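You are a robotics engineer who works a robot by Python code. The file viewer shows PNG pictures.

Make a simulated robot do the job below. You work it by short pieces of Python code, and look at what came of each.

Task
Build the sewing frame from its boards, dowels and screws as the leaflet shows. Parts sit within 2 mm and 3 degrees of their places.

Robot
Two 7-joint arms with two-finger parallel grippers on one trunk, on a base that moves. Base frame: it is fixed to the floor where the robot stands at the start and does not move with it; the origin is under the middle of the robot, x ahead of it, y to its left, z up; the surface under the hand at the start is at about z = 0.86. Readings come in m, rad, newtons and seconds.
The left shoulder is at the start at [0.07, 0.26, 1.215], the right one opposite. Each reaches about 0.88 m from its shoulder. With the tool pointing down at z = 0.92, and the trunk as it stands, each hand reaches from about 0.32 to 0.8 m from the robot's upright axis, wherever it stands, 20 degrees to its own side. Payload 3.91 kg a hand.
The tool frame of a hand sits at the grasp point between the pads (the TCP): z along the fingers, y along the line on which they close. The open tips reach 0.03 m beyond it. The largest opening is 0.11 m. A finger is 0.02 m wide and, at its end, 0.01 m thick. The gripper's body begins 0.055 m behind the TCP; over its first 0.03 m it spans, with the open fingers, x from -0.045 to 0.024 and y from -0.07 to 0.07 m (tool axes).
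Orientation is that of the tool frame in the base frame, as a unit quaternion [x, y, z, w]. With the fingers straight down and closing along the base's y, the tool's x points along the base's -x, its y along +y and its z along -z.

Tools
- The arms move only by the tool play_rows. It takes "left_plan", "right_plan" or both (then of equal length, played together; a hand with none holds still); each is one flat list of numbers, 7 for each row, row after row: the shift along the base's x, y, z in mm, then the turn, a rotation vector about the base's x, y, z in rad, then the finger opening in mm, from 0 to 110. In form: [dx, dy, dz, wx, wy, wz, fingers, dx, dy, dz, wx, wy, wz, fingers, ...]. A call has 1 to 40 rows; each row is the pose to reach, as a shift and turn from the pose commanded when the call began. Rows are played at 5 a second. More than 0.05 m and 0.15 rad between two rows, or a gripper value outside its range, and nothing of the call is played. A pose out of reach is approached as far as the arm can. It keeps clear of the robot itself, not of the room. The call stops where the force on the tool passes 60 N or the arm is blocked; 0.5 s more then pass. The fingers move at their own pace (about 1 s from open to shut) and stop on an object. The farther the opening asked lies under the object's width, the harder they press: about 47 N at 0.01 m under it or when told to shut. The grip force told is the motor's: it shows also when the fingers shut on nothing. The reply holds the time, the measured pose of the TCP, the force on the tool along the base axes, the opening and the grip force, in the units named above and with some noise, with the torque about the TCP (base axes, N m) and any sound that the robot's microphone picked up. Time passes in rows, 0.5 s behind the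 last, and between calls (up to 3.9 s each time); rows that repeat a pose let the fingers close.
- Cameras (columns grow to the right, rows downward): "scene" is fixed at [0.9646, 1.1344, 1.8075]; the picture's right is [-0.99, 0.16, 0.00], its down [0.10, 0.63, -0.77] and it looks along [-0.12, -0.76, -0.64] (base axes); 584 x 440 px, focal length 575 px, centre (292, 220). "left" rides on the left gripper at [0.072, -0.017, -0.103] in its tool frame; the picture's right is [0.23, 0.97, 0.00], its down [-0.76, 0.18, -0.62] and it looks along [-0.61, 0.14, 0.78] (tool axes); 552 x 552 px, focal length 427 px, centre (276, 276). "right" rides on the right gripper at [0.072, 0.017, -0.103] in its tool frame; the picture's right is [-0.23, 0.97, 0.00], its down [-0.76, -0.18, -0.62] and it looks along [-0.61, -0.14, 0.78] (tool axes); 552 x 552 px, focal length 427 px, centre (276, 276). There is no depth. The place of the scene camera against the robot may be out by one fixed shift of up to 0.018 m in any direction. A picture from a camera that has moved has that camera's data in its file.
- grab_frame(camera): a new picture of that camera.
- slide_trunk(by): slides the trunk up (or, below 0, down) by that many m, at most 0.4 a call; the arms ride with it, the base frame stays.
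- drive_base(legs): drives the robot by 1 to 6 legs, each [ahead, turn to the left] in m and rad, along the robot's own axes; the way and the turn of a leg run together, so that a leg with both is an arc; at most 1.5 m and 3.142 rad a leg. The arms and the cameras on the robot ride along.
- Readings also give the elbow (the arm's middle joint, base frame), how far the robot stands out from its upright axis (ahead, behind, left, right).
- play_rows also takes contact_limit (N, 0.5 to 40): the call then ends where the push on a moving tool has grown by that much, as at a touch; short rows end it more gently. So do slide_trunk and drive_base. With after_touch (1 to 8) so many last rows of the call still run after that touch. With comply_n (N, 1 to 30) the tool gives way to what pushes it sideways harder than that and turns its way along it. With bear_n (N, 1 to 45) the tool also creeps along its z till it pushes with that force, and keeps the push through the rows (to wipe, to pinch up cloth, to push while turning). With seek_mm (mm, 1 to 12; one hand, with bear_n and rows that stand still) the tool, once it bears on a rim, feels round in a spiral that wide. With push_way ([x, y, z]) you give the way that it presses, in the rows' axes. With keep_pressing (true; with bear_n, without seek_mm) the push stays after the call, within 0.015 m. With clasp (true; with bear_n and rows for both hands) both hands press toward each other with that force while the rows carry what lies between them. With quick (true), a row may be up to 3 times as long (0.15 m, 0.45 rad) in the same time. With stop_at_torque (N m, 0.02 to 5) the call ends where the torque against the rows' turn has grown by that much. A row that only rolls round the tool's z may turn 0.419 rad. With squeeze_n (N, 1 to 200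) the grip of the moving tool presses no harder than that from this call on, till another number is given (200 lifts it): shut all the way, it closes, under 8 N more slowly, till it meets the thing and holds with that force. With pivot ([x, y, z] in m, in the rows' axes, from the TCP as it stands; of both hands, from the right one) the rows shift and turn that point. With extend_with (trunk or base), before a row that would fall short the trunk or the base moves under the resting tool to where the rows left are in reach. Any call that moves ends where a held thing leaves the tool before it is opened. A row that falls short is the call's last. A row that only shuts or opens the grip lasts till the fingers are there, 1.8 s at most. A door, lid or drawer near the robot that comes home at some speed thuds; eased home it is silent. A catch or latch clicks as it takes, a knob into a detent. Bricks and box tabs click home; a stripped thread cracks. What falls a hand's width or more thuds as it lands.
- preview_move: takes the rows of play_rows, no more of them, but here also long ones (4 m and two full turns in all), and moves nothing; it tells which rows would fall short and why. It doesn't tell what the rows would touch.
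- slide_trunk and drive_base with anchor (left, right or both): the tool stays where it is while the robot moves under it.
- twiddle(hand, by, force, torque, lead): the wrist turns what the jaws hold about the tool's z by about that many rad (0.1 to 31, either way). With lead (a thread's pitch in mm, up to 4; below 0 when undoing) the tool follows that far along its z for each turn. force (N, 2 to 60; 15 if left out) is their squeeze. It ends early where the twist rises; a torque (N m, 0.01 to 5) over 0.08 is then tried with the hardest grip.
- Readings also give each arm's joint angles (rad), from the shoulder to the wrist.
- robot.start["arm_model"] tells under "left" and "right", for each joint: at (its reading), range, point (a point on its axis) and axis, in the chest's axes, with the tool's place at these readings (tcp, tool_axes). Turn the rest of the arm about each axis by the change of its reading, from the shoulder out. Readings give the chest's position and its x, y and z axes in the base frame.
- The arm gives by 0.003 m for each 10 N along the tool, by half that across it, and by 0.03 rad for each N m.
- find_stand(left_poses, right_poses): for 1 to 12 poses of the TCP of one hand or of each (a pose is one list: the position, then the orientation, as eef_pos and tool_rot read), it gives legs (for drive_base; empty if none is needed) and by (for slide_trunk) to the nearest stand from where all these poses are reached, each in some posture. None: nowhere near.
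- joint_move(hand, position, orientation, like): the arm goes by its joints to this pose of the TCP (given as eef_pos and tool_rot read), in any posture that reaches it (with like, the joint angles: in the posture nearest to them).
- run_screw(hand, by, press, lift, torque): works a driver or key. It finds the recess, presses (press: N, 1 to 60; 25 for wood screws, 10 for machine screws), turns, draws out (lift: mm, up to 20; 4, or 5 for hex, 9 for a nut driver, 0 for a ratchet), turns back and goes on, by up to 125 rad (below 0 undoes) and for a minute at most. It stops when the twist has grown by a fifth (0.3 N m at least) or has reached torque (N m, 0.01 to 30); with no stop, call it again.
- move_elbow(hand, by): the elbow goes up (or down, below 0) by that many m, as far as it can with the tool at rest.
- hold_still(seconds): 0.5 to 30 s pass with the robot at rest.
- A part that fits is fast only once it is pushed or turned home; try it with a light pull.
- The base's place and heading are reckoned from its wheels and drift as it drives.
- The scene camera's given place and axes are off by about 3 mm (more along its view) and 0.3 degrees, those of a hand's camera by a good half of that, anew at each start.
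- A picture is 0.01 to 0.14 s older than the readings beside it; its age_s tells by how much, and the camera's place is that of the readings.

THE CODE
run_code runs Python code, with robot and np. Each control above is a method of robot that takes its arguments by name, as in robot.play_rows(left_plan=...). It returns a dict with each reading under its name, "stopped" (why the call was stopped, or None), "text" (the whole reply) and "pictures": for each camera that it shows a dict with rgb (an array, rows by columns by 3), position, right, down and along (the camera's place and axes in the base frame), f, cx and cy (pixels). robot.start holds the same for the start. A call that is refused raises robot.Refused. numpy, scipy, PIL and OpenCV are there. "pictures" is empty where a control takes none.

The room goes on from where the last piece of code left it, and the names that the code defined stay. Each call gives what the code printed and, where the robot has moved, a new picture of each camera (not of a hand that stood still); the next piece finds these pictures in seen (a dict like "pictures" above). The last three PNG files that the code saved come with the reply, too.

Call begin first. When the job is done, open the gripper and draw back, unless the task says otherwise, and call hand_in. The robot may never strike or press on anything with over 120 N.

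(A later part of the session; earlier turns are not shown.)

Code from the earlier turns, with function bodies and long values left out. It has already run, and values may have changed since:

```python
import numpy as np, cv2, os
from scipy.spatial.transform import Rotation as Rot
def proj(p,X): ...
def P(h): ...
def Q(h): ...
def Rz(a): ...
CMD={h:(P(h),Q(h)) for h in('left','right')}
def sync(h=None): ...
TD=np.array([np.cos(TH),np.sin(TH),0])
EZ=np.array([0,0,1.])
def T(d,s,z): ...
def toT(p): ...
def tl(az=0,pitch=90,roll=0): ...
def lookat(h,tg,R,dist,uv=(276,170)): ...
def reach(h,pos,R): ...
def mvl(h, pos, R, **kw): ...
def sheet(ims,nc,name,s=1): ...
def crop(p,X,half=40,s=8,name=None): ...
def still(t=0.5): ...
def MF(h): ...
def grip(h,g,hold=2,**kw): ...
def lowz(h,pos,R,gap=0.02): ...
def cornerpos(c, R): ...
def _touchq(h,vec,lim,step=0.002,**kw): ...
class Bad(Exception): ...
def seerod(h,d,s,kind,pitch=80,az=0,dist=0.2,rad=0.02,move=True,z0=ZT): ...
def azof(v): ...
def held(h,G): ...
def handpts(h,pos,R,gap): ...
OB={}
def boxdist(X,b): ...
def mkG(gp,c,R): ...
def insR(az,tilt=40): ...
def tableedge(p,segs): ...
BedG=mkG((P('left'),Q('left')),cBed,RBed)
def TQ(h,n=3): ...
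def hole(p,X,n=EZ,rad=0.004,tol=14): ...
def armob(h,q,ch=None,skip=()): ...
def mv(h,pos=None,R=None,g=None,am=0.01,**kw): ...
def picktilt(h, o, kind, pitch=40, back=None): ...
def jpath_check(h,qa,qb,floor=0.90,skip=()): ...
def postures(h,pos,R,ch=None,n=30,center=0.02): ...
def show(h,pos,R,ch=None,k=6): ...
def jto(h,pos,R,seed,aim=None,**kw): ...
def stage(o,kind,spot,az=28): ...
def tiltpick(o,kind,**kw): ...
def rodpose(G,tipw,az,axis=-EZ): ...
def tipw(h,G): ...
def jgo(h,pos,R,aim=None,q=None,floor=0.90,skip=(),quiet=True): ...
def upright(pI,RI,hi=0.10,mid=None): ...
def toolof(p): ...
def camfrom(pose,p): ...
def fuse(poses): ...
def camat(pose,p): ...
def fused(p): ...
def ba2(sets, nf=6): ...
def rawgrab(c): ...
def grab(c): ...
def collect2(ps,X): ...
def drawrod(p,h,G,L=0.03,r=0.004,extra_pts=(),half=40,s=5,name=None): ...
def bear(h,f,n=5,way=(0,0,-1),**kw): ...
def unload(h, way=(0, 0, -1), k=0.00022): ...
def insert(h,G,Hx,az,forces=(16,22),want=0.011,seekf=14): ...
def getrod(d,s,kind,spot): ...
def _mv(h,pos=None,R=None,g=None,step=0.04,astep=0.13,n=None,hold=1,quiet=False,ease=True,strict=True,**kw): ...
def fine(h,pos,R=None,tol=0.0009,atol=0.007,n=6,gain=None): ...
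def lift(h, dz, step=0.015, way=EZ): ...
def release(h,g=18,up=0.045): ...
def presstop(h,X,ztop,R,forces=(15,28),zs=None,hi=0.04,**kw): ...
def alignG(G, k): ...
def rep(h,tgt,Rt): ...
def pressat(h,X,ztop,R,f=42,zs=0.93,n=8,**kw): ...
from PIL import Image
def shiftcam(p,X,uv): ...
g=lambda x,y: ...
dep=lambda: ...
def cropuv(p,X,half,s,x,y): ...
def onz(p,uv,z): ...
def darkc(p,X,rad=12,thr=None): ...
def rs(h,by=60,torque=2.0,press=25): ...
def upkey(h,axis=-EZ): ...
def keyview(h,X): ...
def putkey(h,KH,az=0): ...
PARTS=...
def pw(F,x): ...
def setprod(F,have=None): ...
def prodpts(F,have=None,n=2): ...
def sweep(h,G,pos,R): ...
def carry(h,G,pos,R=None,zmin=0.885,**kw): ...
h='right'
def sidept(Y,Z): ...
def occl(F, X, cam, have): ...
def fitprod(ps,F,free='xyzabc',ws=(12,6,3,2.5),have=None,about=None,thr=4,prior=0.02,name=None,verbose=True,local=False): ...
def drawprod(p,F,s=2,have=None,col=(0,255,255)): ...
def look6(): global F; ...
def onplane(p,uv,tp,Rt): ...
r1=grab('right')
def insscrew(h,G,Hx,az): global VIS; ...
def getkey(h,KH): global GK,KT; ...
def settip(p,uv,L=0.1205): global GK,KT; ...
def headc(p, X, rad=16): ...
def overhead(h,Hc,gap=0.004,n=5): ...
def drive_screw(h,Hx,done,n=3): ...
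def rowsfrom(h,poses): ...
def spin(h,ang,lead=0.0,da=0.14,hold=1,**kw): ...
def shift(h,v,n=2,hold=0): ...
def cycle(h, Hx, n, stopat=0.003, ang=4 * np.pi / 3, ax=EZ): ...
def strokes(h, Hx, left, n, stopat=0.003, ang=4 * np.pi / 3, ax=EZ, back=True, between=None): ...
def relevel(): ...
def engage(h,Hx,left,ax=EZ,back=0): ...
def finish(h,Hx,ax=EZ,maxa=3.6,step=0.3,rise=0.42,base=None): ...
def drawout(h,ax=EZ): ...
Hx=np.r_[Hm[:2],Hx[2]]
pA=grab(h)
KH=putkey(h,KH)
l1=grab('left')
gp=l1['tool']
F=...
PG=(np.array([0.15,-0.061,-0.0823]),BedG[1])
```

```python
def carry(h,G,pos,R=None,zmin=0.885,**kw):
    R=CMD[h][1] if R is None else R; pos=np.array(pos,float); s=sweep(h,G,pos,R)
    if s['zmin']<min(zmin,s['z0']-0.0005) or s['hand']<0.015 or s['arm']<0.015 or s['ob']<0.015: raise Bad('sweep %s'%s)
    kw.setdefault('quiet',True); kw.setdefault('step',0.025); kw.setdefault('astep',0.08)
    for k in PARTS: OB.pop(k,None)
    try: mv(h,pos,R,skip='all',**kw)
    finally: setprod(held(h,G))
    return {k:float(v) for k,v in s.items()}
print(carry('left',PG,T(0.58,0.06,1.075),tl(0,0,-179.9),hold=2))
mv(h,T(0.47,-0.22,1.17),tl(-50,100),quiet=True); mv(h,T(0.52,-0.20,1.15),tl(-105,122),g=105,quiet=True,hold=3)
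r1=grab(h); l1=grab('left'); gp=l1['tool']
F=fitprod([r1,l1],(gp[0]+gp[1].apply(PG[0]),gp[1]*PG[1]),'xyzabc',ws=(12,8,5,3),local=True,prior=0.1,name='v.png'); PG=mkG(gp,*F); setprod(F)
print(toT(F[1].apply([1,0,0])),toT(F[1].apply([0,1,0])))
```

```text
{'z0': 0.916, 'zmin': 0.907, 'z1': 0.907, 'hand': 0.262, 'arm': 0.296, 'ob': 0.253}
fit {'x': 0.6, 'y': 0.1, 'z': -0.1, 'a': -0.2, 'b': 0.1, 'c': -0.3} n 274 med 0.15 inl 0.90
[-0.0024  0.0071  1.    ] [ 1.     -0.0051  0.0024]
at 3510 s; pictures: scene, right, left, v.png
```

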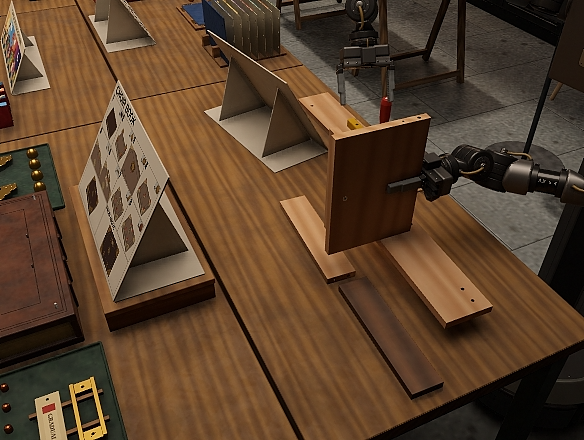

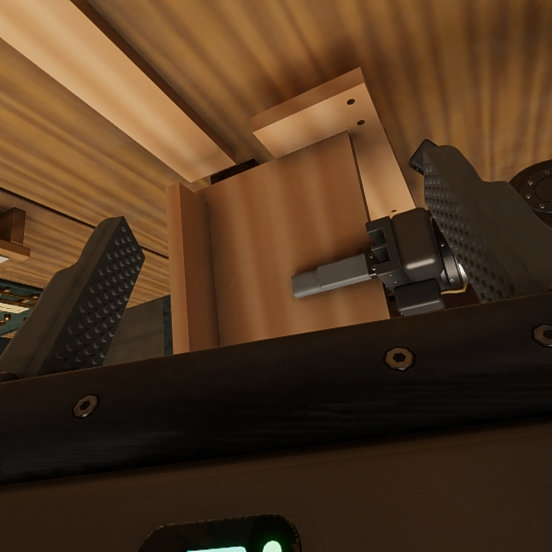

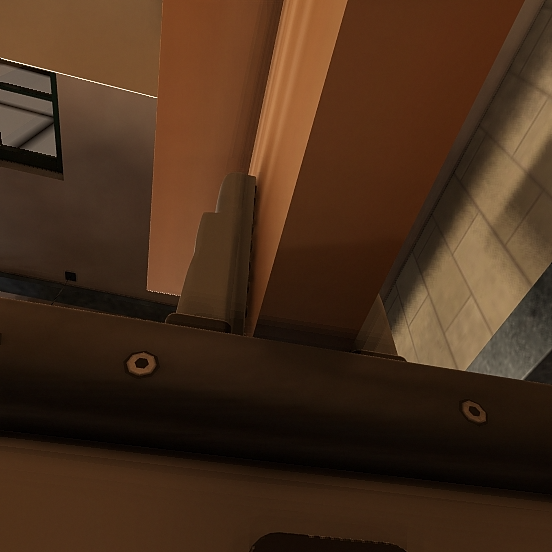

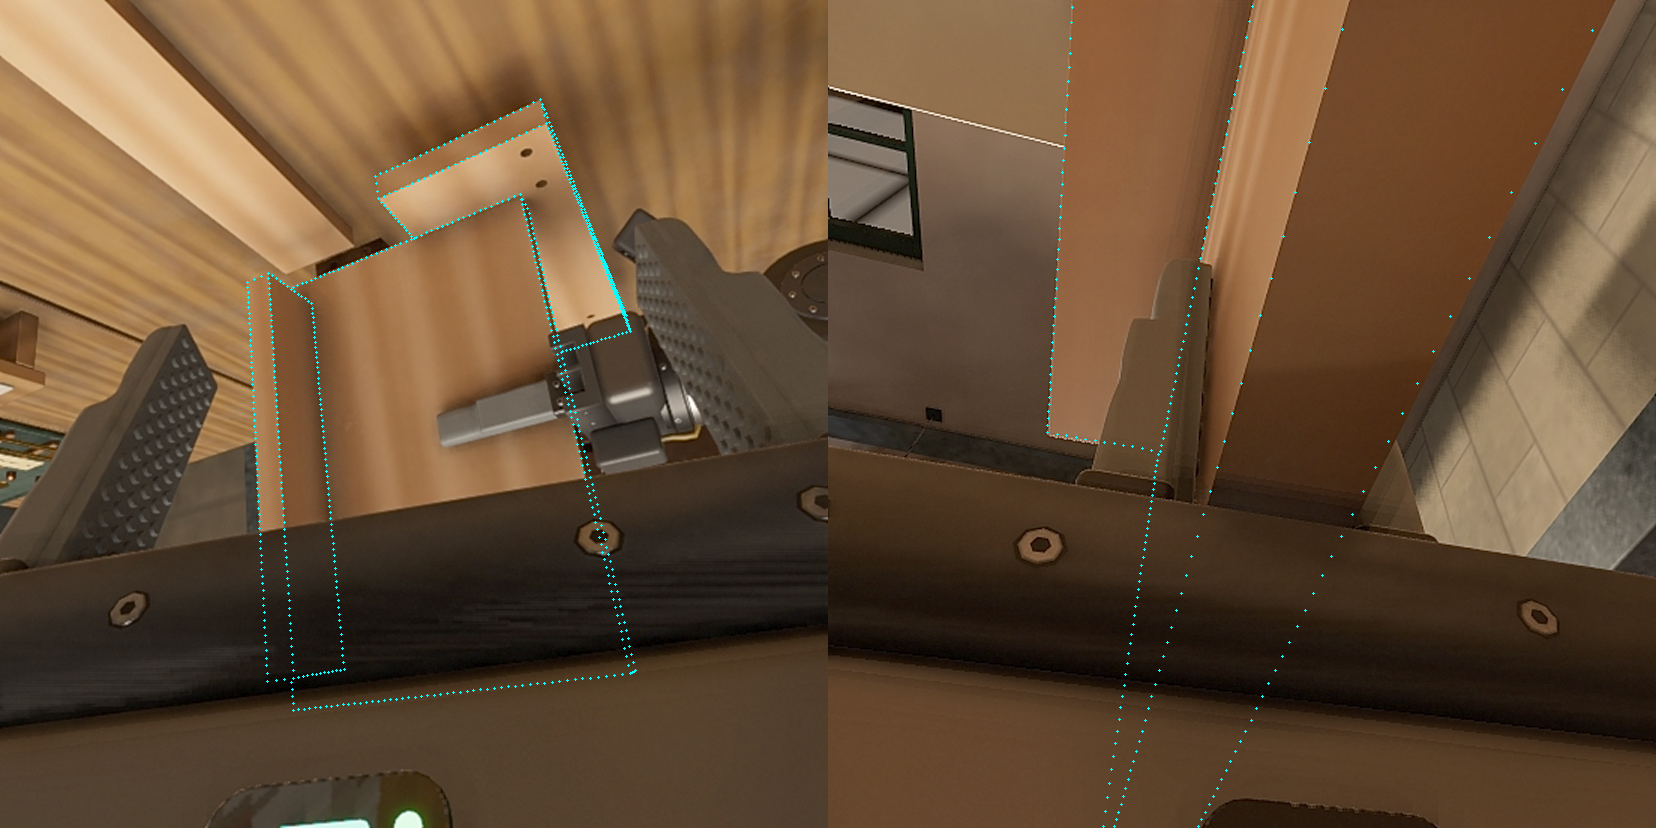

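```python
carry('left',PG,T(0.56,0.057,1.04),tl(0,0,-179.9),zmin=0.865,hold=3,step=0.012)
r=_touchq('left',[0,0,-0.02],9,step=0.0015); still(); print(MF('left'),toT(P('left')))
_mv('left',CMD['left'][0]-EZ*0.001,n=1,hold=3,quiet=True,strict=False); still(); print(MF('left'),toT(P('left')))
F=held('left',PG); F=(np.r_[F[0][:2],0.878],F[1]); setprod(F)
grip('left',26,hold=1); grip('left',50,hold=1); still(); sync('left')
mv('left',T(0.42,0.06,1.03),tl(0,0,-179.9),skip='all',quiet=True,step=0.025); mv('left',T(0.36,0.28,1.06),tl(-5,0,-179.9),quiet=True)
yb=F[1].apply([0,1,0]); yb[2]=0; yb/=np.linalg.norm(yb); F=(F[0],Rot.from_matrix(np.c_[EZ,yb,np.cross(EZ,yb)]))
r1=grab(h); F=fitprod([r1],F,'xyc',ws=(8,5,3),name='v.png'); setprod(F); print(toT(F[0]))
```

```text
[ 0.56  1.71 -7.95] [0.5592 0.0546 1.026 ]
[ 0.2   0.35 -4.47] [0.5593 0.0551 1.025 ]
fit {'x': -2.0, 'y': 1.3, 'c': 0.0} n 234 med 0.20 inl 0.91
[ 0.477  -0.0041  0.878 ]
at 3526 s; pictures: scene, left, v.png
```

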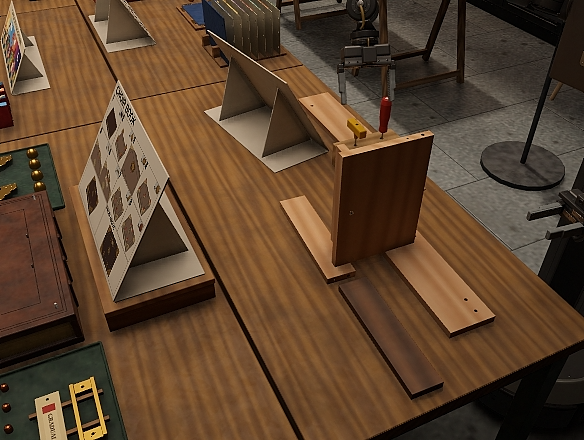

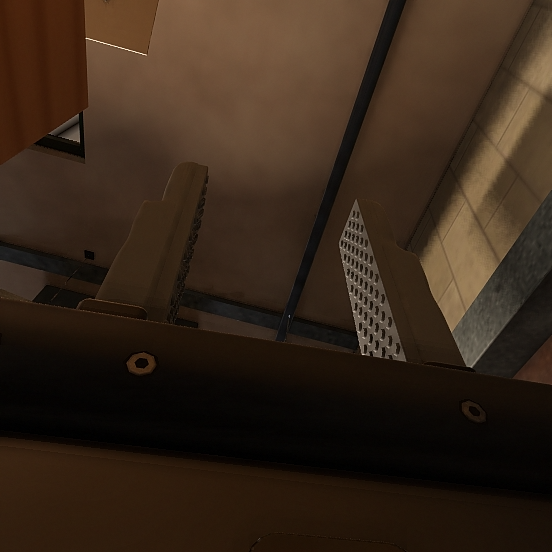

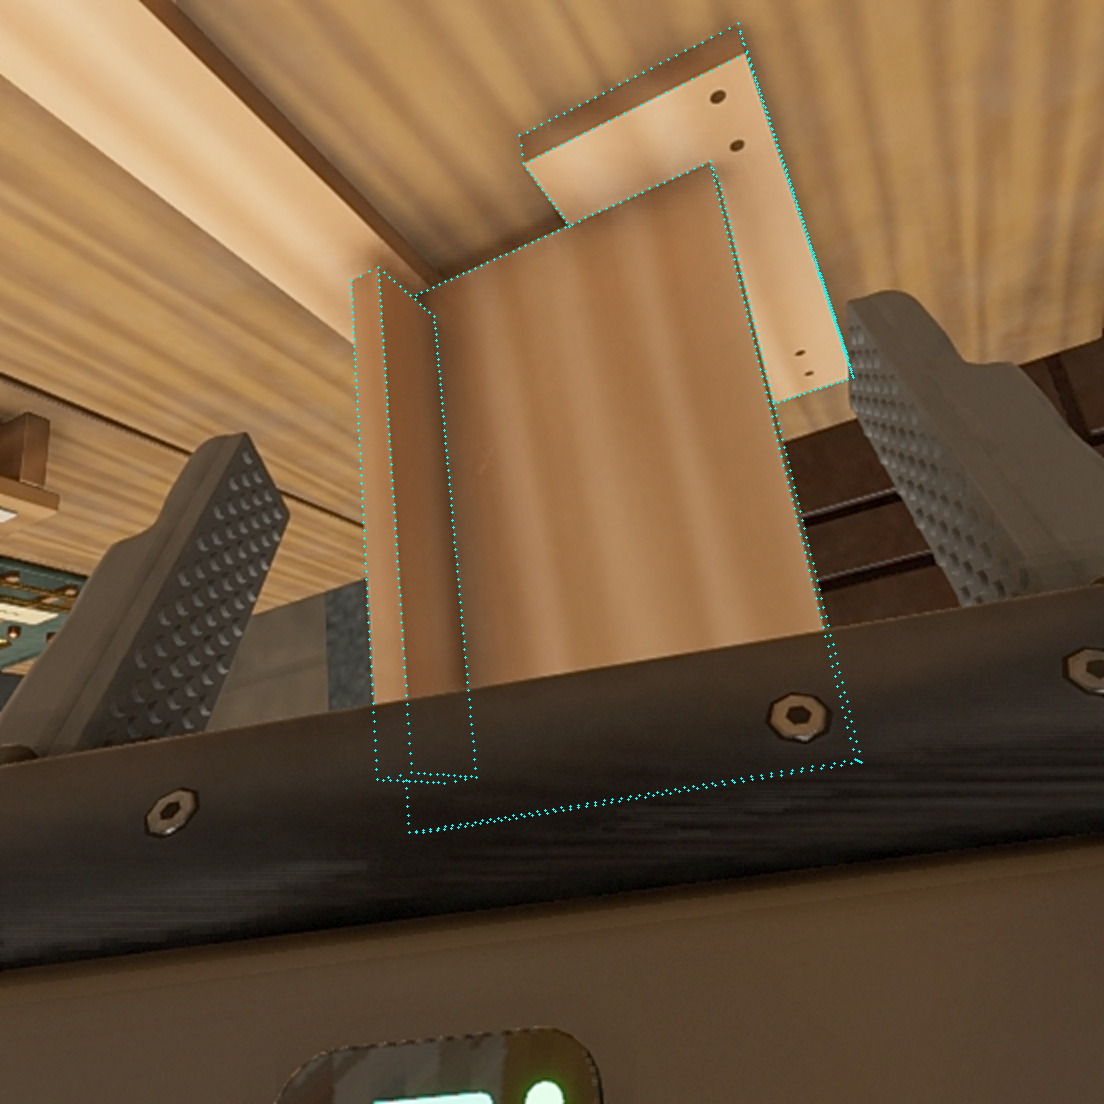

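```python
mv(h,T(0.44,-0.16,1.13),tl(-50,100),quiet=True); mv(h,T(0.41,-0.10,1.08),tl(0,80),quiet=True)
R=tl(10,75); Xs=pw(F,(0,0.0173,0.033)); mvl(h,lookat(h,Xs,R,0.24,(180,110))+T(-0.04,-0.02,0),R,quiet=True,hold=3); s1=grab(h)
HS={k:hole(s1,pw(F,(0,)+v)) for k,v in dict(r1=(0.0173,0.016),r2=(0.0173,0.0501)).items()}
for k,v in HS.items(): print(k,toT(v),(F[1].inv().apply(v-F[0])*1000).round(1))
Image.fromarray(drawprod(s1,F)).save('v.png')
Gn=(np.array([0.0098,0,0.0473]),np.array([0.642,0,0.767]))
for az in(-120,-135,-150):
    pI,RI=rodpose(Gn,HS['r2']-EZ*0.012,az); X=handpts(h,pI,RI,0.024); print(az,reach(h,pI,RI),reach(h,pI+EZ*0.1,RI),{k:round(float(boxdist(X,b).min()),3) for k,b in OB.items()})
```

```text
r1 [0.4952 0.0101 0.878 ] [ 0.  18.2 14.1]
r2 [0.495 0.044 0.878] [ 0.  18.1 48. ]
-120 True True {'block': 0.157, 'red': 0.154, 'key': 0.137, 'bed': 0.007, 'foot': 0.156, 'lside': 0.001}
-135 True True {'block': 0.184, 'red': 0.173, 'key': 0.171, 'bed': 0.01, 'foot': 0.166, 'lside': 0.001}
-150 True True {'block': 0.209, 'red': 0.207, 'key': 0.197, 'bed': 0.013, 'foot': 0.17, 'lside': 0.001}
at 3533 s; pictures: scene, right, v.png
```

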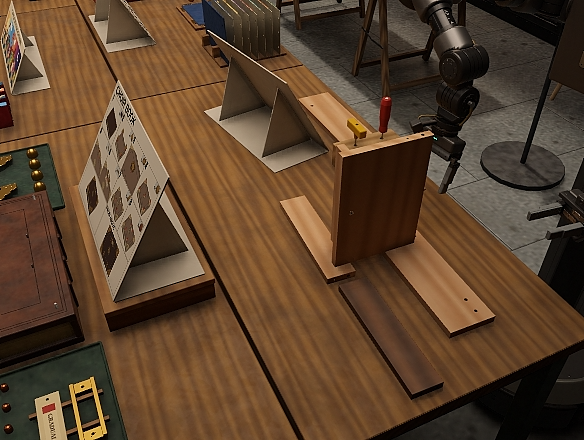

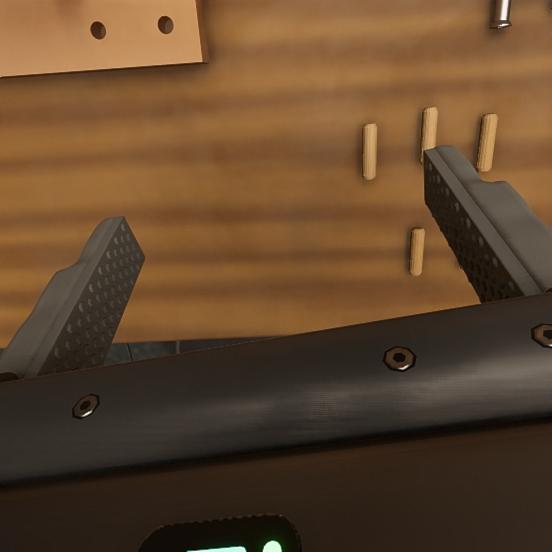

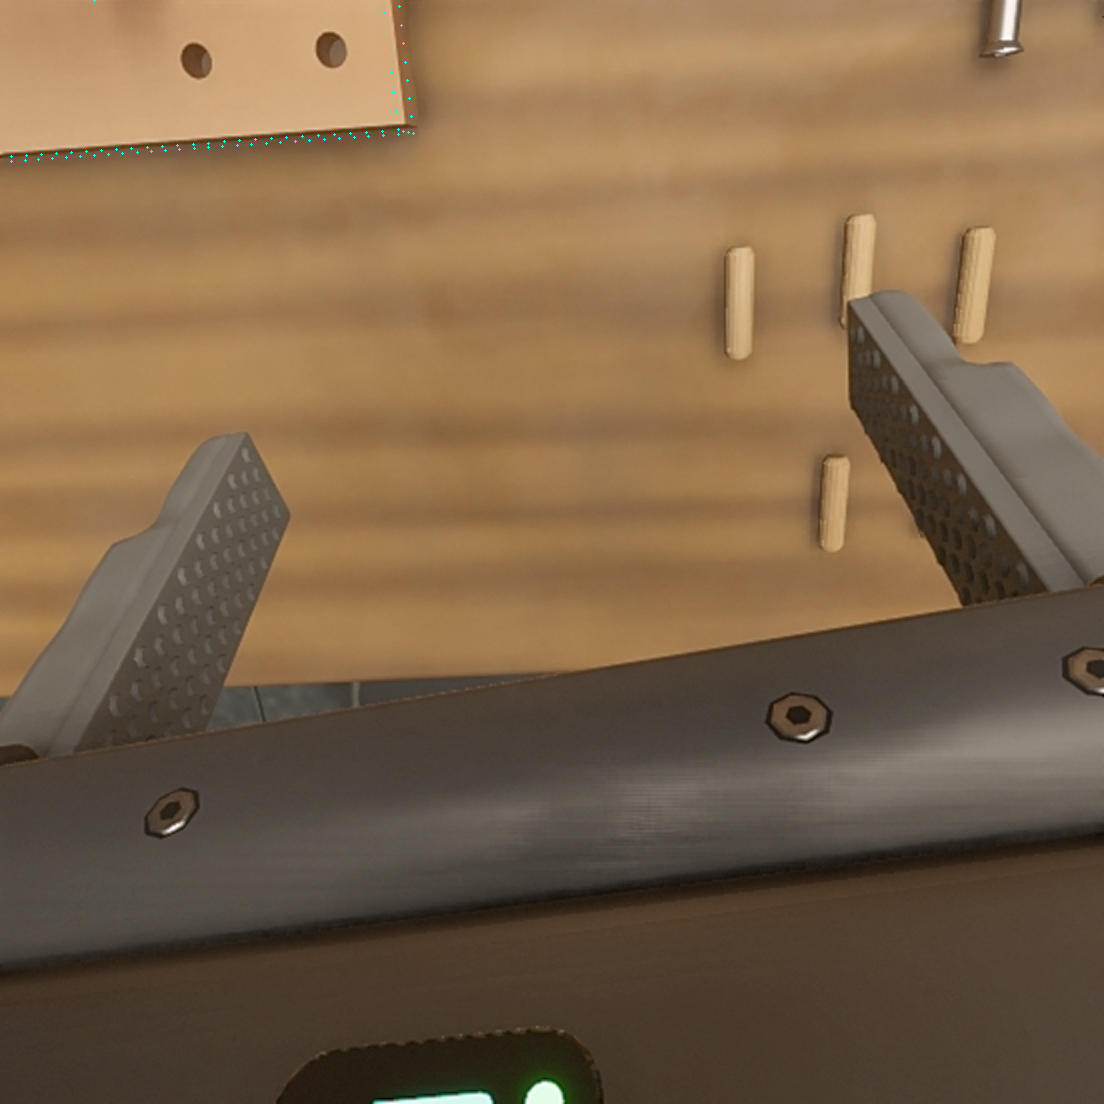

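```python
F=(F[0]+HS['r2']-pw(F,(0,0.0176,0.050)),F[1]); setprod(F)
def getrod(d,s,kind,spot=(0.38,-0.054)):
    mvl('right',T(0.40,-0.08,1.06),tl(0,75),quiet=True)
    o=seerod('right',d,s,kind,pitch=75,dist=0.22,rad=0.013); assert o['score']>18
    o=stage(o,kind,spot); assert o['score']>18
    G=tiltpick(o,kind); mv('right',CMD['right'][0]+T(0.0,0,0.05),quiet=True); return G
G=getrod(0.43,-0.093,'dowel'); G=(G[0]+np.array([0.0003,-0.0003,0.0003]),G[1])
pI,RI=rodpose(G,HS['r2'],-140)
mv(h,T(0.39,-0.04,1.03),tl(35,50,90),quiet=True); mv(h,pI+EZ*0.06+T(-0.03,-0.02,0),RI,quiet=True); mv(h,pI+EZ*0.025,RI,quiet=True,om=0.005,hold=3)
p=grab(h); hm=onz(p,darkc(p,HS['r2'],12),0.878); print(toT(hm-HS['r2'])*1000); drawrod(p,'right',G,half=80,s=5,extra_pts=[HS['r2']],name='v.png');
```

```text
{'d': 0.4284, 's': -0.0918, 'a': 0.0, 'score': 56.0, 'z': 0.86}
pick: err [-0.3  0.4  0.8] tip z 0.8608 gap 0.0064 0.0064
place: gap 0.0064 tip z 0.8612
{'d': 0.3812, 's': -0.0548, 'a': 27.0, 'score': 50.8, 'z': 0.86}
jgo [ 1.54  0.71 -2.23  2.39 -0.27 -1.25 -0.98] [ 1.7   0.6  -2.53  2.39  0.09 -1.25 -1.09] [ 0.33 -0.38  1.29]
lateral 1.6 tip z 0.8615 0.8615 gap 0.0061 tip [ 7.7  0.  47.2] [0.642 0.    0.767]
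[-2.0962  0.0903  0.    ]
at 3581 s; pictures: scene, right, left, v.png
```

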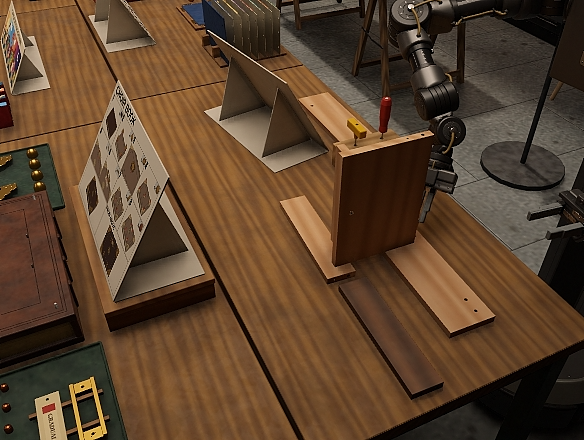

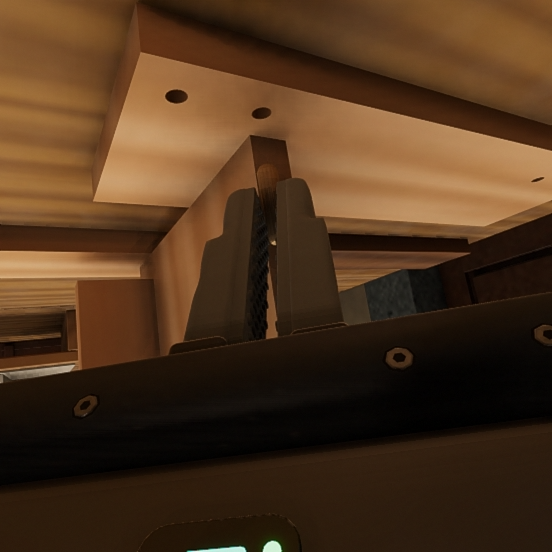

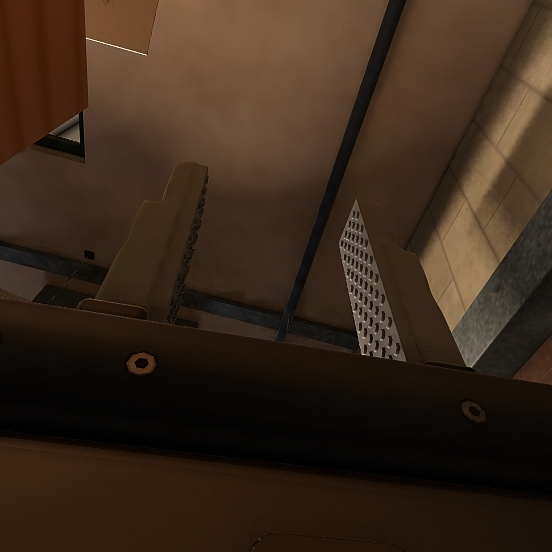

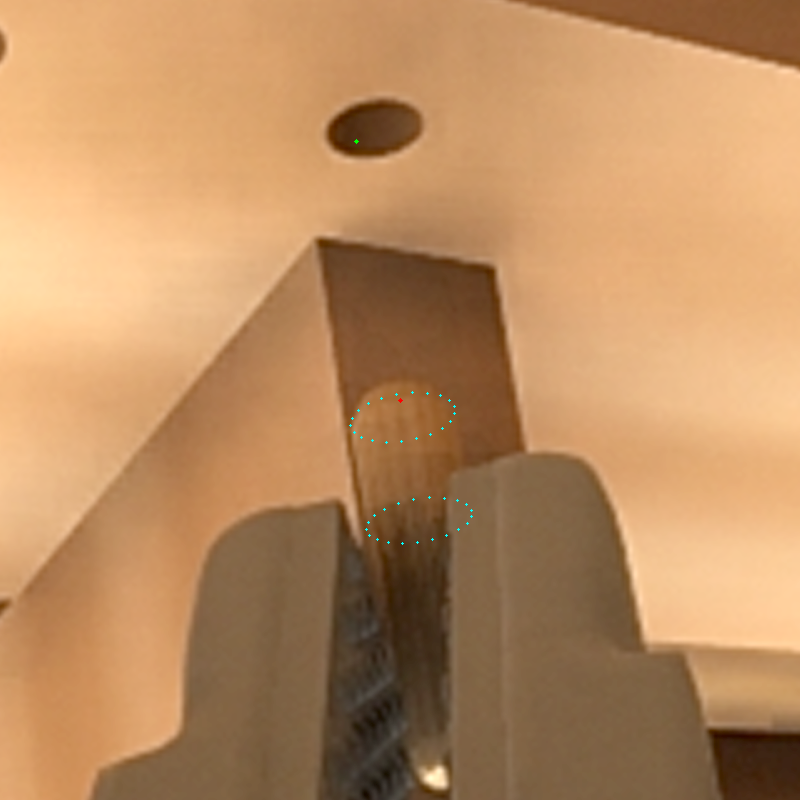

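```python
dH=(hm-HS['r2'])*0.8; HS={k:v+dH for k,v in HS.items()}; F=(F[0]+dH,F[1]); setprod(F)
VIS=[]; SKIP=('lside',)
d=insert('right',G,HS['r2'],-140,forces=(16,24),want=0.013); sheet(VIS,2,'v.png')
```

```text
['touch -0.4', 'seek 7.0 the right tool went since the first touch: [-0.0095, -0.0068, -0.0042]', '14 N 7.1', '19 N 11.2'] off [ -5.7  -2.5 -11.2] finger -0.1
at 3605 s; pictures: scene, right, left, v.png
```

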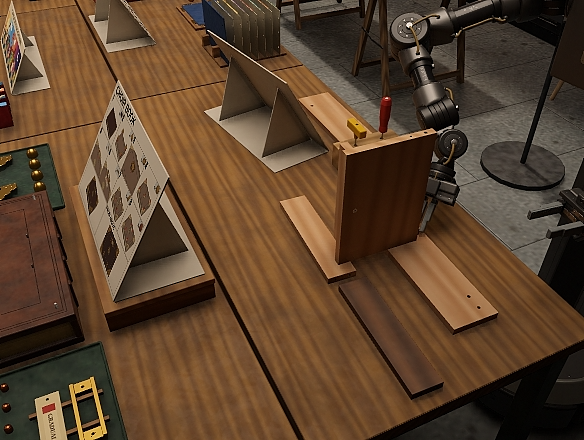

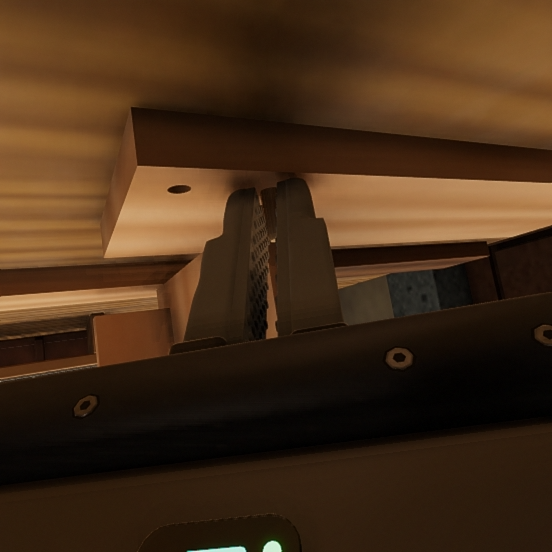

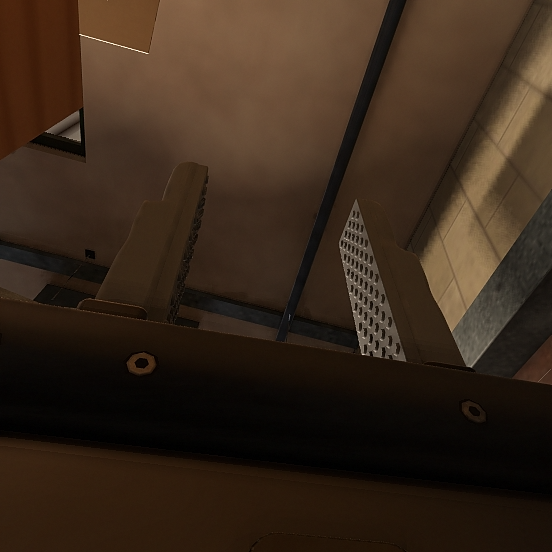

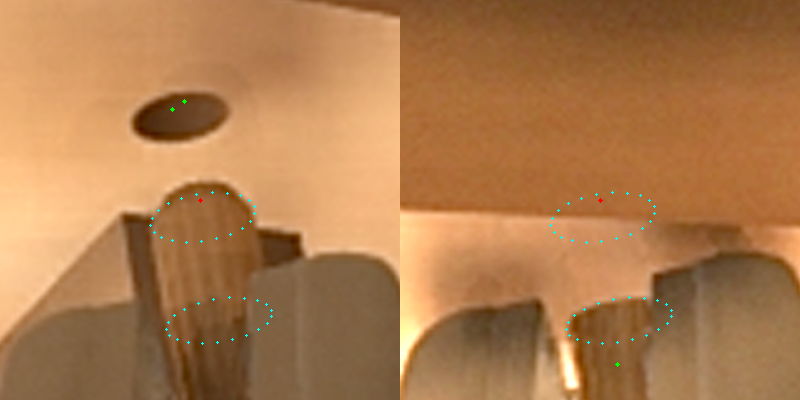

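```python
Xd=np.r_[tipw(h,G)[:2],0.878]; dH=Xd-HS['r2']; HS={k:v+dH for k,v in HS.items()}; F=(F[0]+dH,F[1]); setprod(F)
grip(h,14,hold=1); grip(h,22,hold=0); lift(h,0.05,way=EZ*0.95+T(-0.25,-0.15,0))
Rp=tl(-140,118)
out=presstop(h,Xd,0.878+0.019,Rp,forces=(20,32),om=0.003,skip=('lside',),hi=0.03)
p=grab(h); F=fitprod([p],F,'xyc',ws=(12,6,3),name='v.png')
```

```text
Traceback (most recent call last):
  File "code223", line 4, in <module>
    out=presstop(h,Xd,0.878+0.019,Rp,forces=(20,32),om=0.003,skip=('lside',),hi=0.03)
  File "code123", line 35, in presstop
    mv(h,pos+EZ*hi,R,g=0,quiet=True,floor=0.87,hold=2,**kw); mv(h,pos+EZ*0.008,R,quiet=True,floor=0.87,hold=3,**kw)
    ~~^^^^^^^^^^^^^^^^^^^^^^^^^^^^^^^^^^^^^^^^^^^^^^^^^^^^^
  File "code99", line 18, in mv
    return _mv_ob(h,pos,R,g,**kw)
  File "code69", line 30, in mv
    if dm<min(om,d0-0.002): raise Bad('hand near %s: %.3f'%(k,dm))
                            ^^^^^^^^^^^^^^^^^^^^^^^^^^^^^^^^^^^^^^
Bad: hand near bed: 0.000
at 3611 s; pictures: scene, right, left
```

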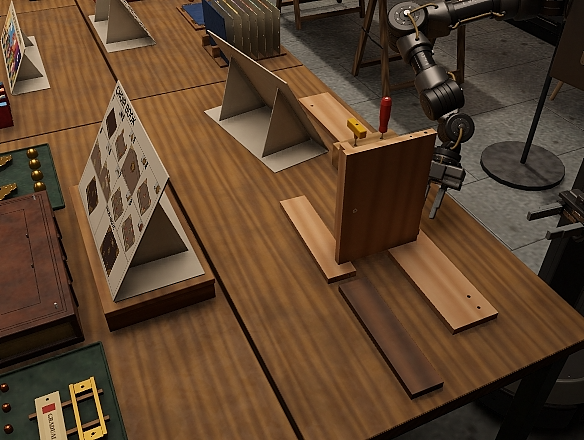

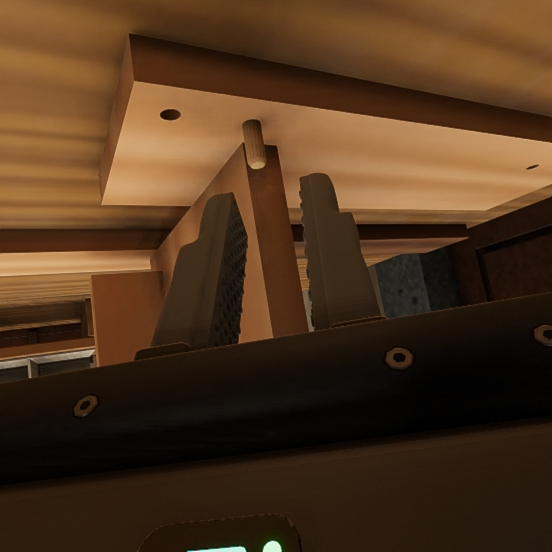

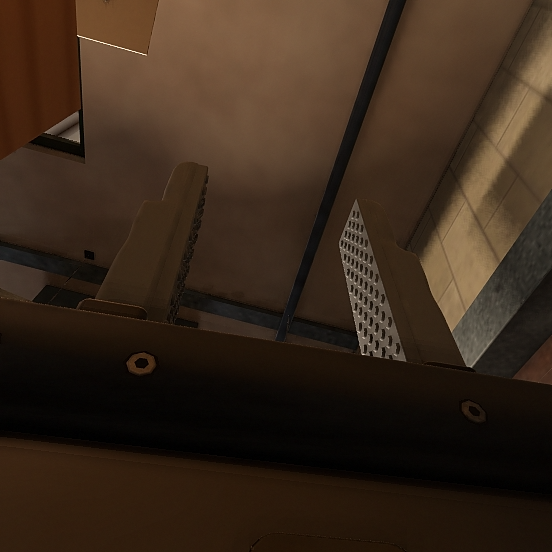

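```python
p=grab(h); F=fitprod([p],F,'xyc',ws=(12,6,3),name='v.png'); setprod(F); print(toT(pw(F,(0,0.0176,0.05))-Xd)*1000)
Xd=pw(F,(0,0.0176,0.05))
for az in(-95,-105,-120,-140):
  for pit in(125,132,140):
    Rp=tl(az,pit); pos=cornerpos(Xd+EZ*0.018,Rp); X=handpts(h,pos,Rp,0.0); print(az,pit,reach(h,pos,Rp),X[:,2].min().round(3),{k:round(float(boxdist(X,b).min()),3) for k,b in OB.items() if k in('bed','key','foot')})
```

```text
fit {'x': -2.2, 'y': -1.4, 'c': 0.5} n 195 med 0.26 inl 0.98
[-2.378  -1.1962  0.    ]
-95 125 True 0.896 {'key': 0.14, 'bed': 0.001, 'foot': 0.13}
-95 132 True 0.896 {'key': 0.119, 'bed': 0.001, 'foot': 0.131}
-95 140 True 0.896 {'key': 0.092, 'bed': 0.003, 'foot': 0.132}
-105 125 True 0.896 {'key': 0.144, 'bed': 0.0, 'foot': 0.135}
-105 132 True 0.896 {'key': 0.128, 'bed': 0.001, 'foot': 0.138}
-105 140 True 0.896 {'key': 0.101, 'bed': 0.001, 'foot': 0.142}
-120 125 True 0.896 {'key': 0.165, 'bed': 0.0, 'foot': 0.146}
-120 132 True 0.896 {'key': 0.144, 'bed': 0.0, 'foot': 0.152}
-120 140 True 0.896 {'key': 0.122, 'bed': 0.0, 'foot': 0.159}
-140 125 True 0.896 {'key': 0.193, 'bed': 0.0, 'foot': 0.165}
-140 132 True 0.896 {'key': 0.186, 'bed': 0.001, 'foot': 0.167}
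-140 140 True 0.896 {'key': 0.178, 'bed': 0.002, 'foot': 0.168}
at 3611 s; pictures: scene, v.png
```

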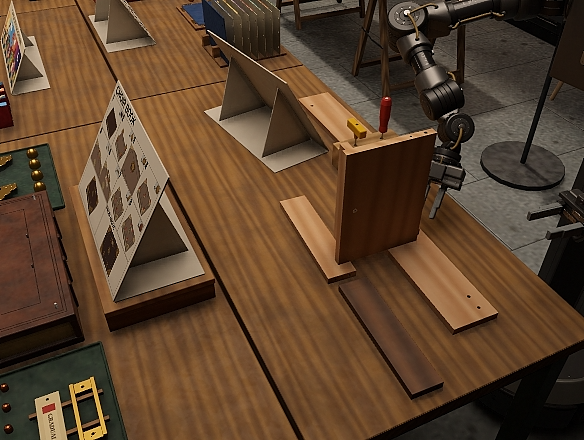

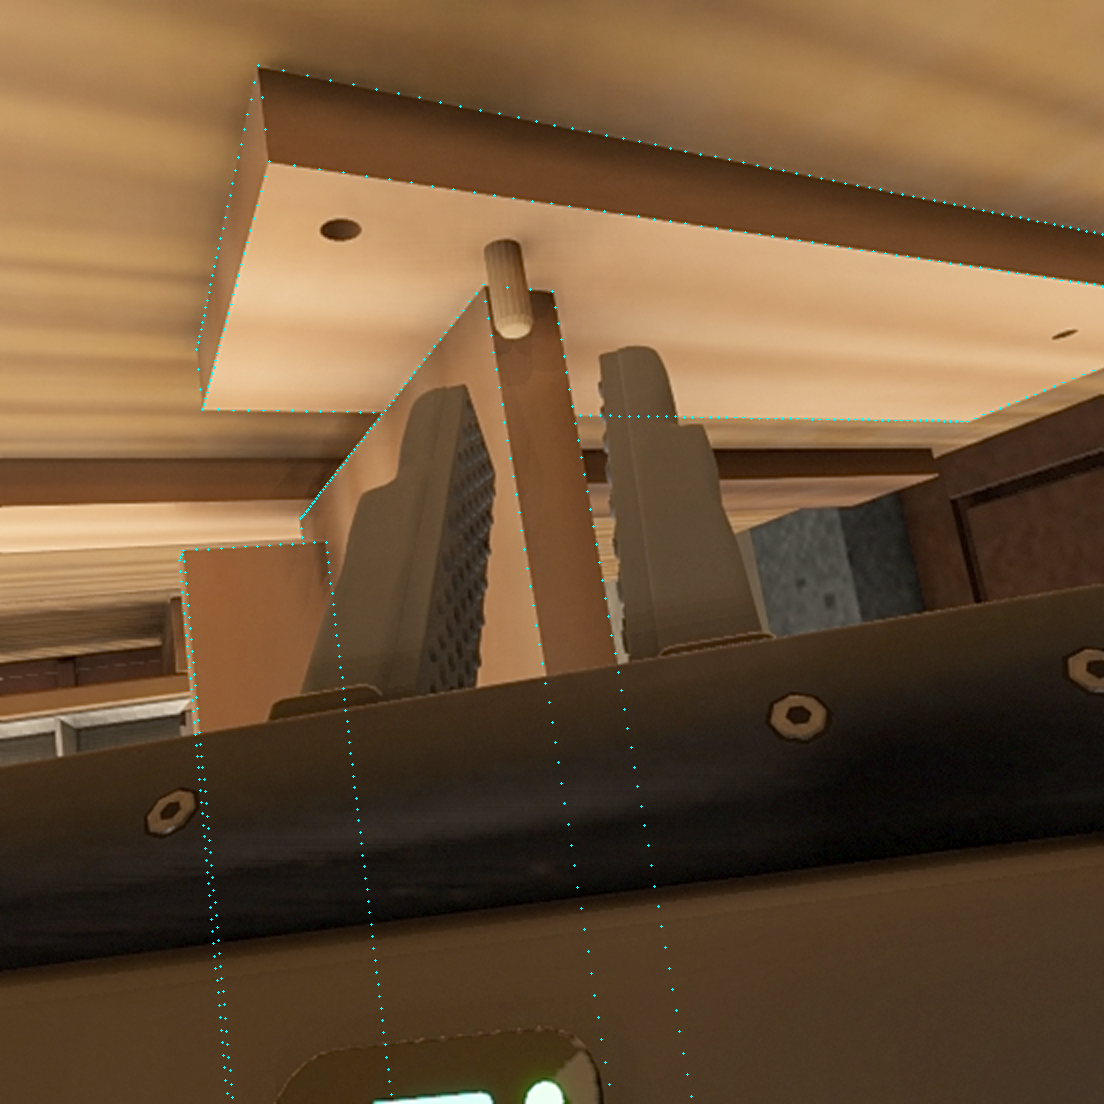

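```python
Rp=tl(-98,133); Xp=Xd+T(-0.0045,0,0); pos=cornerpos(Xp+EZ*0.018,Rp); X=handpts(h,pos,Rp,0.0); print({k:round(float(boxdist(X,b).min()),3) for k,b in OB.items()})
mv(h,pos+EZ*0.035+T(-0.03,-0.02,0),Rp,g=0,quiet=True,hold=3); grip(h,0,hold=1)
out=presstop(h,Xp,0.878+0.019,Rp,forces=(20,32),om=0.002,skip=('lside',),hi=0.025)
mv(h,CMD[h][0]+T(-0.04,-0.03,0.02),quiet=True,om=0.002)
```

```text
{'block': 0.143, 'red': 0.144, 'key': 0.117, 'bed': 0.006, 'foot': 0.138, 'lside': 0.018}
top stands [18.0, (16, 18.4), (29, 16.5)]
at 3626 s; pictures: scene, right
```

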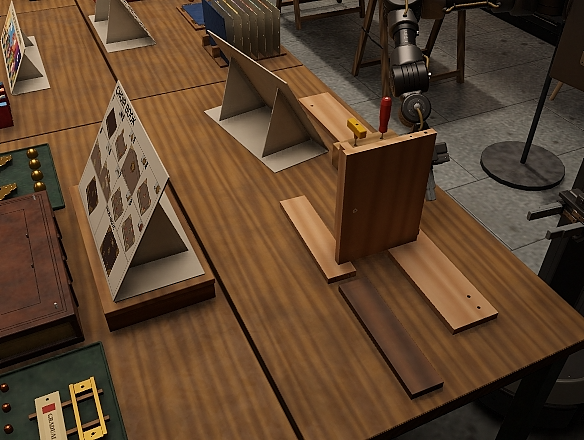

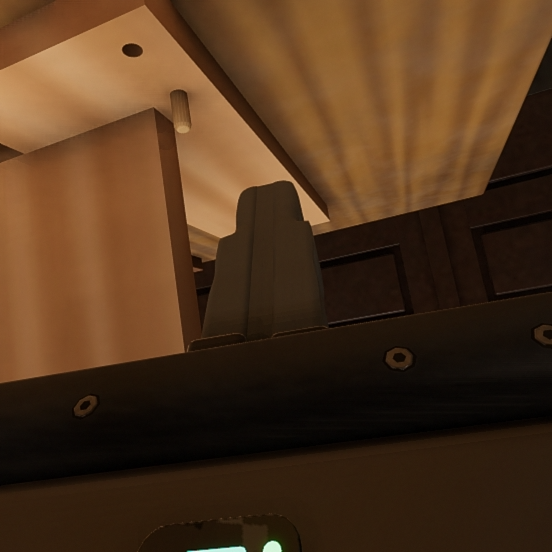

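```python
def insert2(h,G,Hx,az,forces=(16,24),want=0.013,rad=12):
    global VIS
    pI,RI=rodpose(G,Hx,az); u=Rz(az).apply(-TD); lat=np.cross(EZ,u); zs=Hx[2]
    mv(h,pI+EZ*0.007,RI,step=0.025,floor=0.86,hold=4,quiet=True,om=0.003,skip=SKIP)
    es=[]
    for i in range(4):
        p=grab(h); t=p['tool'][0]+p['tool'][1].apply(G[0]); hm=onz(p,darkc(p,Hx,rad),zs)
        es.append((hm-Hx)@u); tgt=Hx+lat*((hm-Hx)@lat)+u*np.mean(es)*0.4; e=tgt-t; e[2]=0
        if np.linalg.norm(e)<0.0007 or np.linalg.norm(hm-Hx)>0.007: break
        shift(h,e*0.7,n=1,hold=4)
    print('close view',(toT(hm-Hx)*1000).round(1),'aim',(toT(e)*1000).round(1))
    VIS=[drawrod(p,h,G,extra_pts=[hm,np.r_[t[:2],zs]])]
    dep=lambda:zs-tipw(h,G)[2]; log=[]; last=np.zeros(3)
    for a,b in[(0,0),(1.7,0),(-1.7,0),(3.2,0),(-3.2,0),(0,1.6),(0,-1.6),(1.7,1.6),(-1.7,1.6),(1.7,-1.6),(-1.7,-1.6)]:
        off=(u*a+lat*b)/1000
        if a or b: shift(h,EZ*0.0045,n=1,hold=1); shift(h,off-last,n=1,hold=3)
        last=off; _touchq(h,[0,0,-0.007-want],5.5,step=0.001); still(); log.append((a,b,round(dep()*1000,1)))
        if dep()>0.0026: break
    else: print(log); shift(h,EZ*0.01); raise Bad('no hole')
    for f in forces:
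        if lowz(h,P(h),Q(h))-zs<0.0012: break
        bear(h,f,7); log.append('%d N %.1f'%(MF(h)[2],dep()*1000))
    print(log,'off',(toT(tipw(h,G)-Hx)*1000).round(1),'finger %.1f'%((lowz(h,P(h),Q(h))-zs)*1000))
    VIS.append(drawrod(grab(h),h,G,extra_pts=[Hx])); sheet(VIS,2,'v.png')
    return np.r_[tipw(h,G)[:2],zs]
mv(h,T(0.41,-0.06,1.04),tl(-40,100),g=100,quiet=True)
R=tl(10,72); mvl(h,T(0.425,-0.005,1.0),R,quiet=True,hold=3); s1=grab(h)
H1=hole(s1,pw(F,(0,0.0176,0.016))); print(toT(H1),(F[1].inv().apply(H1-F[0])*1000).round(1),proj(s1,H1))
G=getrod(0.43,-0.122,'dowel'); G=(G[0]+np.array([0.0003,-0.0003,0.0003]),G[1])
pI,RI=rodpose(G,H1,-140)
mv(h,T(0.39,-0.05,1.03),tl(35,50,90),quiet=True); mv(h,pI+EZ*0.06+T(-0.03,-0.02,0),RI,quiet=True); mv(h,pI+EZ*0.025,RI,quiet=True,om=0.005)
Xd1=insert2(h,G,H1,-140)
```

```text
[0.4851 0.0062 0.878 ] [ 0.  17.1 15.8] [263.2658  76.343 ]
{'d': 0.4344, 's': -0.1228, 'a': 0.0, 'score': 50.1, 'z': 0.86}
pick: err [-2.1  1.  -0.4] tip z 0.8596 gap 0.0061 0.0061
place: gap 0.0061 tip z 0.8608
{'d': 0.3808, 's': -0.0524, 'a': 27.0, 'score': 53.7, 'z': 0.86}
lateral -0.3 tip z 0.8593 0.8593 gap 0.0063 tip [10.4  0.  46.9] [0.643 0.    0.766]
close view [-0.8 -0.   0. ] aim [0.1 0.4 0. ]
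[(0, 0, np.float64(5.4)), '10 N 11.2', '19 N 13.0'] off [  1.4   1.  -13. ] finger 0.3
at 3696 s; pictures: scene, right, left, v.png
```

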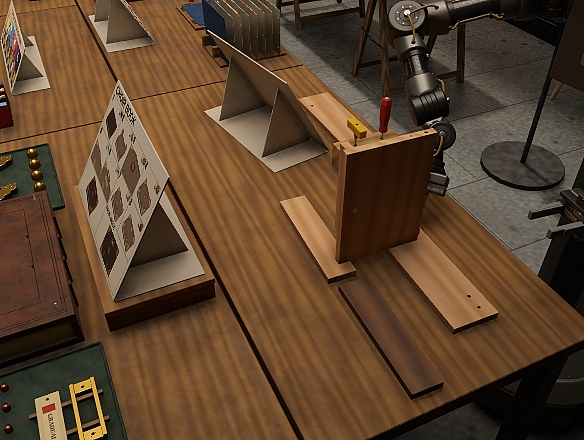

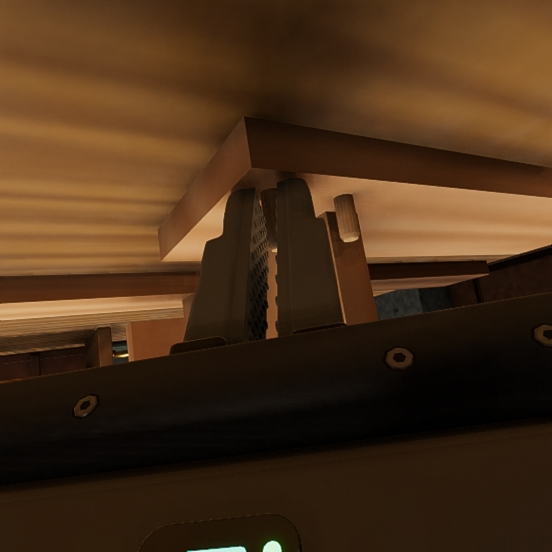

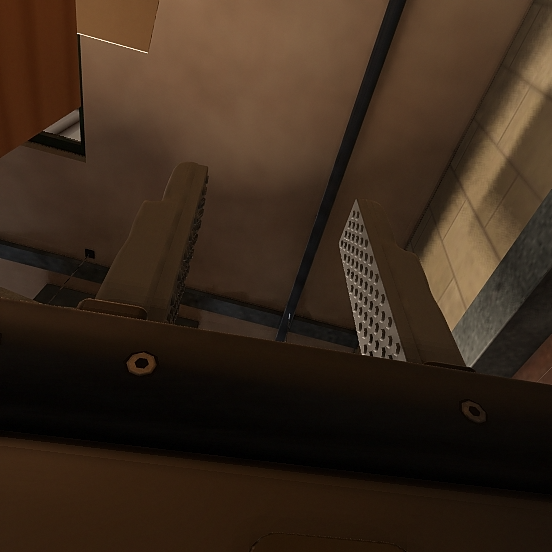

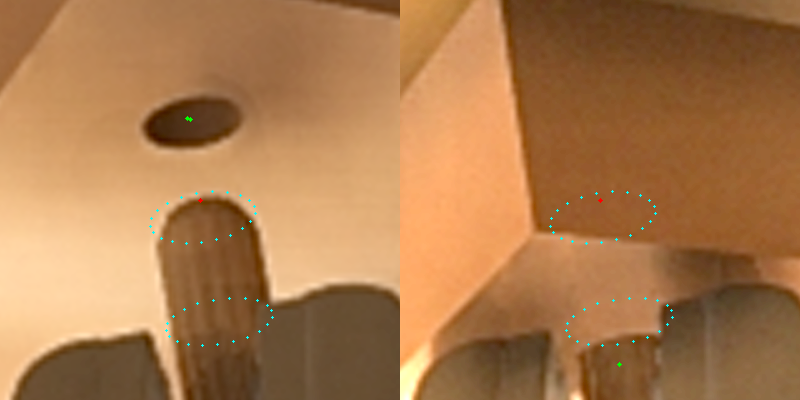

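```python
grip(h,14,hold=1); grip(h,20,hold=0); lift(h,0.05,way=EZ*0.95+T(-0.25,-0.15,0))
Rp=tl(-125,122); grip(h,0,hold=1)
out=presstop(h,0.5*(H1+Xd1),0.878+0.019,Rp,forces=(20,32),om=0.002,skip=('lside',),hi=0.025)
mv(h,CMD[h][0]+T(-0.045,0.0,-0.03),tl(-160,135),g=80,quiet=True,om=0.002,hold=3)
p=grab(h); F=fitprod([p],F,'xyc',ws=(8,5,3)); setprod(F)
im=drawprod(p,F)
for v in[(0.0176,0.016),(0.0176,0.05)]:
    for x in(0,0.018): cv2.circle(im,tuple(int(t) for t in proj(p,pw(F,(x,)+v))*2),3,(255,0,0),-1)
Image.fromarray(im).save('v.png')
```

```text
top stands [21.1, (11, 11.7), (23, 2.3)]
Traceback (most recent call last):
  File "code99", line 18, in mv
    return _mv_ob(h,pos,R,g,**kw)
  File "code69", line 35, in mv
    return _mv_pre(h,pos,R,g,**kw)
  File "code65", line 9, in mv
    return _mv_chk(h,pos,R,g,**kw)
  File "code46", line 30, in mv
    assert zs>=min(floor,z0-0.0015),('hand too low',round(zs,4),floor)
           ^^^^^^^^^^^^^^^^^^^^^^^^
AssertionError: ('hand too low', np.float64(0.8825), 0.888)
at 3713 s; pictures: scene, right, left
```

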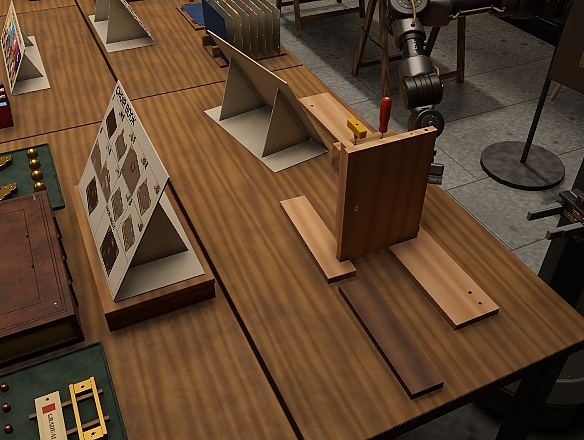

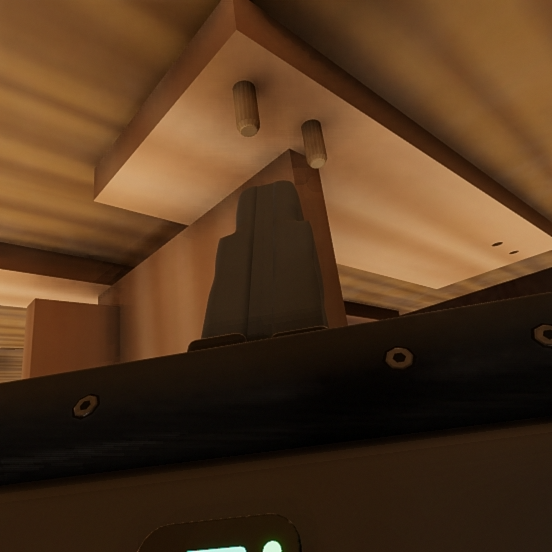

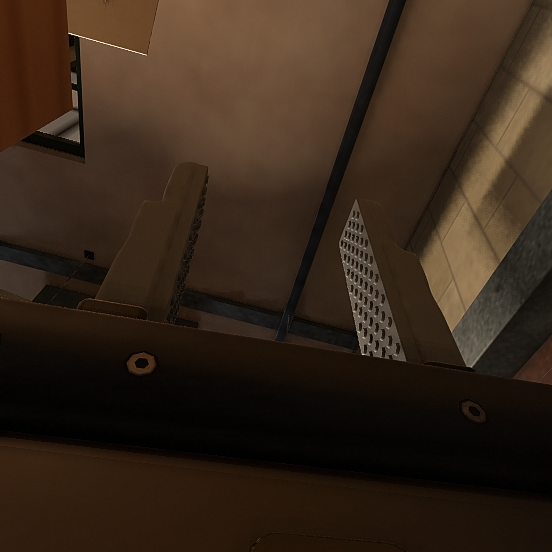

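```python
def drawpts(p,F,pts,name='v.png',s=2):
    im=drawprod(p,F,s=s)
    for v in pts: cv2.circle(im,tuple(int(t) for t in proj(p,pw(F,v))*s),2,(255,0,0),-1)
    Image.fromarray(im).save(name)
p=grab(h); F0=F; F=fitprod([p],F,'xyc',ws=(22,14,8,5,3)); setprod(F)
drawpts(p,F,[(x,)+v for v in[(0.0176,0.016),(0.0176,0.05)] for x in(0,0.018)]); print(toT(F[0]),toT(pw(F,(0,0.2423,0.061))))
```

```text
fit {'x': -4.8, 'y': -9.8, 'c': 0.9} n 161 med 0.23 inl 0.99
[ 0.4619 -0.019   0.878 ] [0.7025 0.0484 0.878 ]
at 3713 s; pictures: scene, v.png
```

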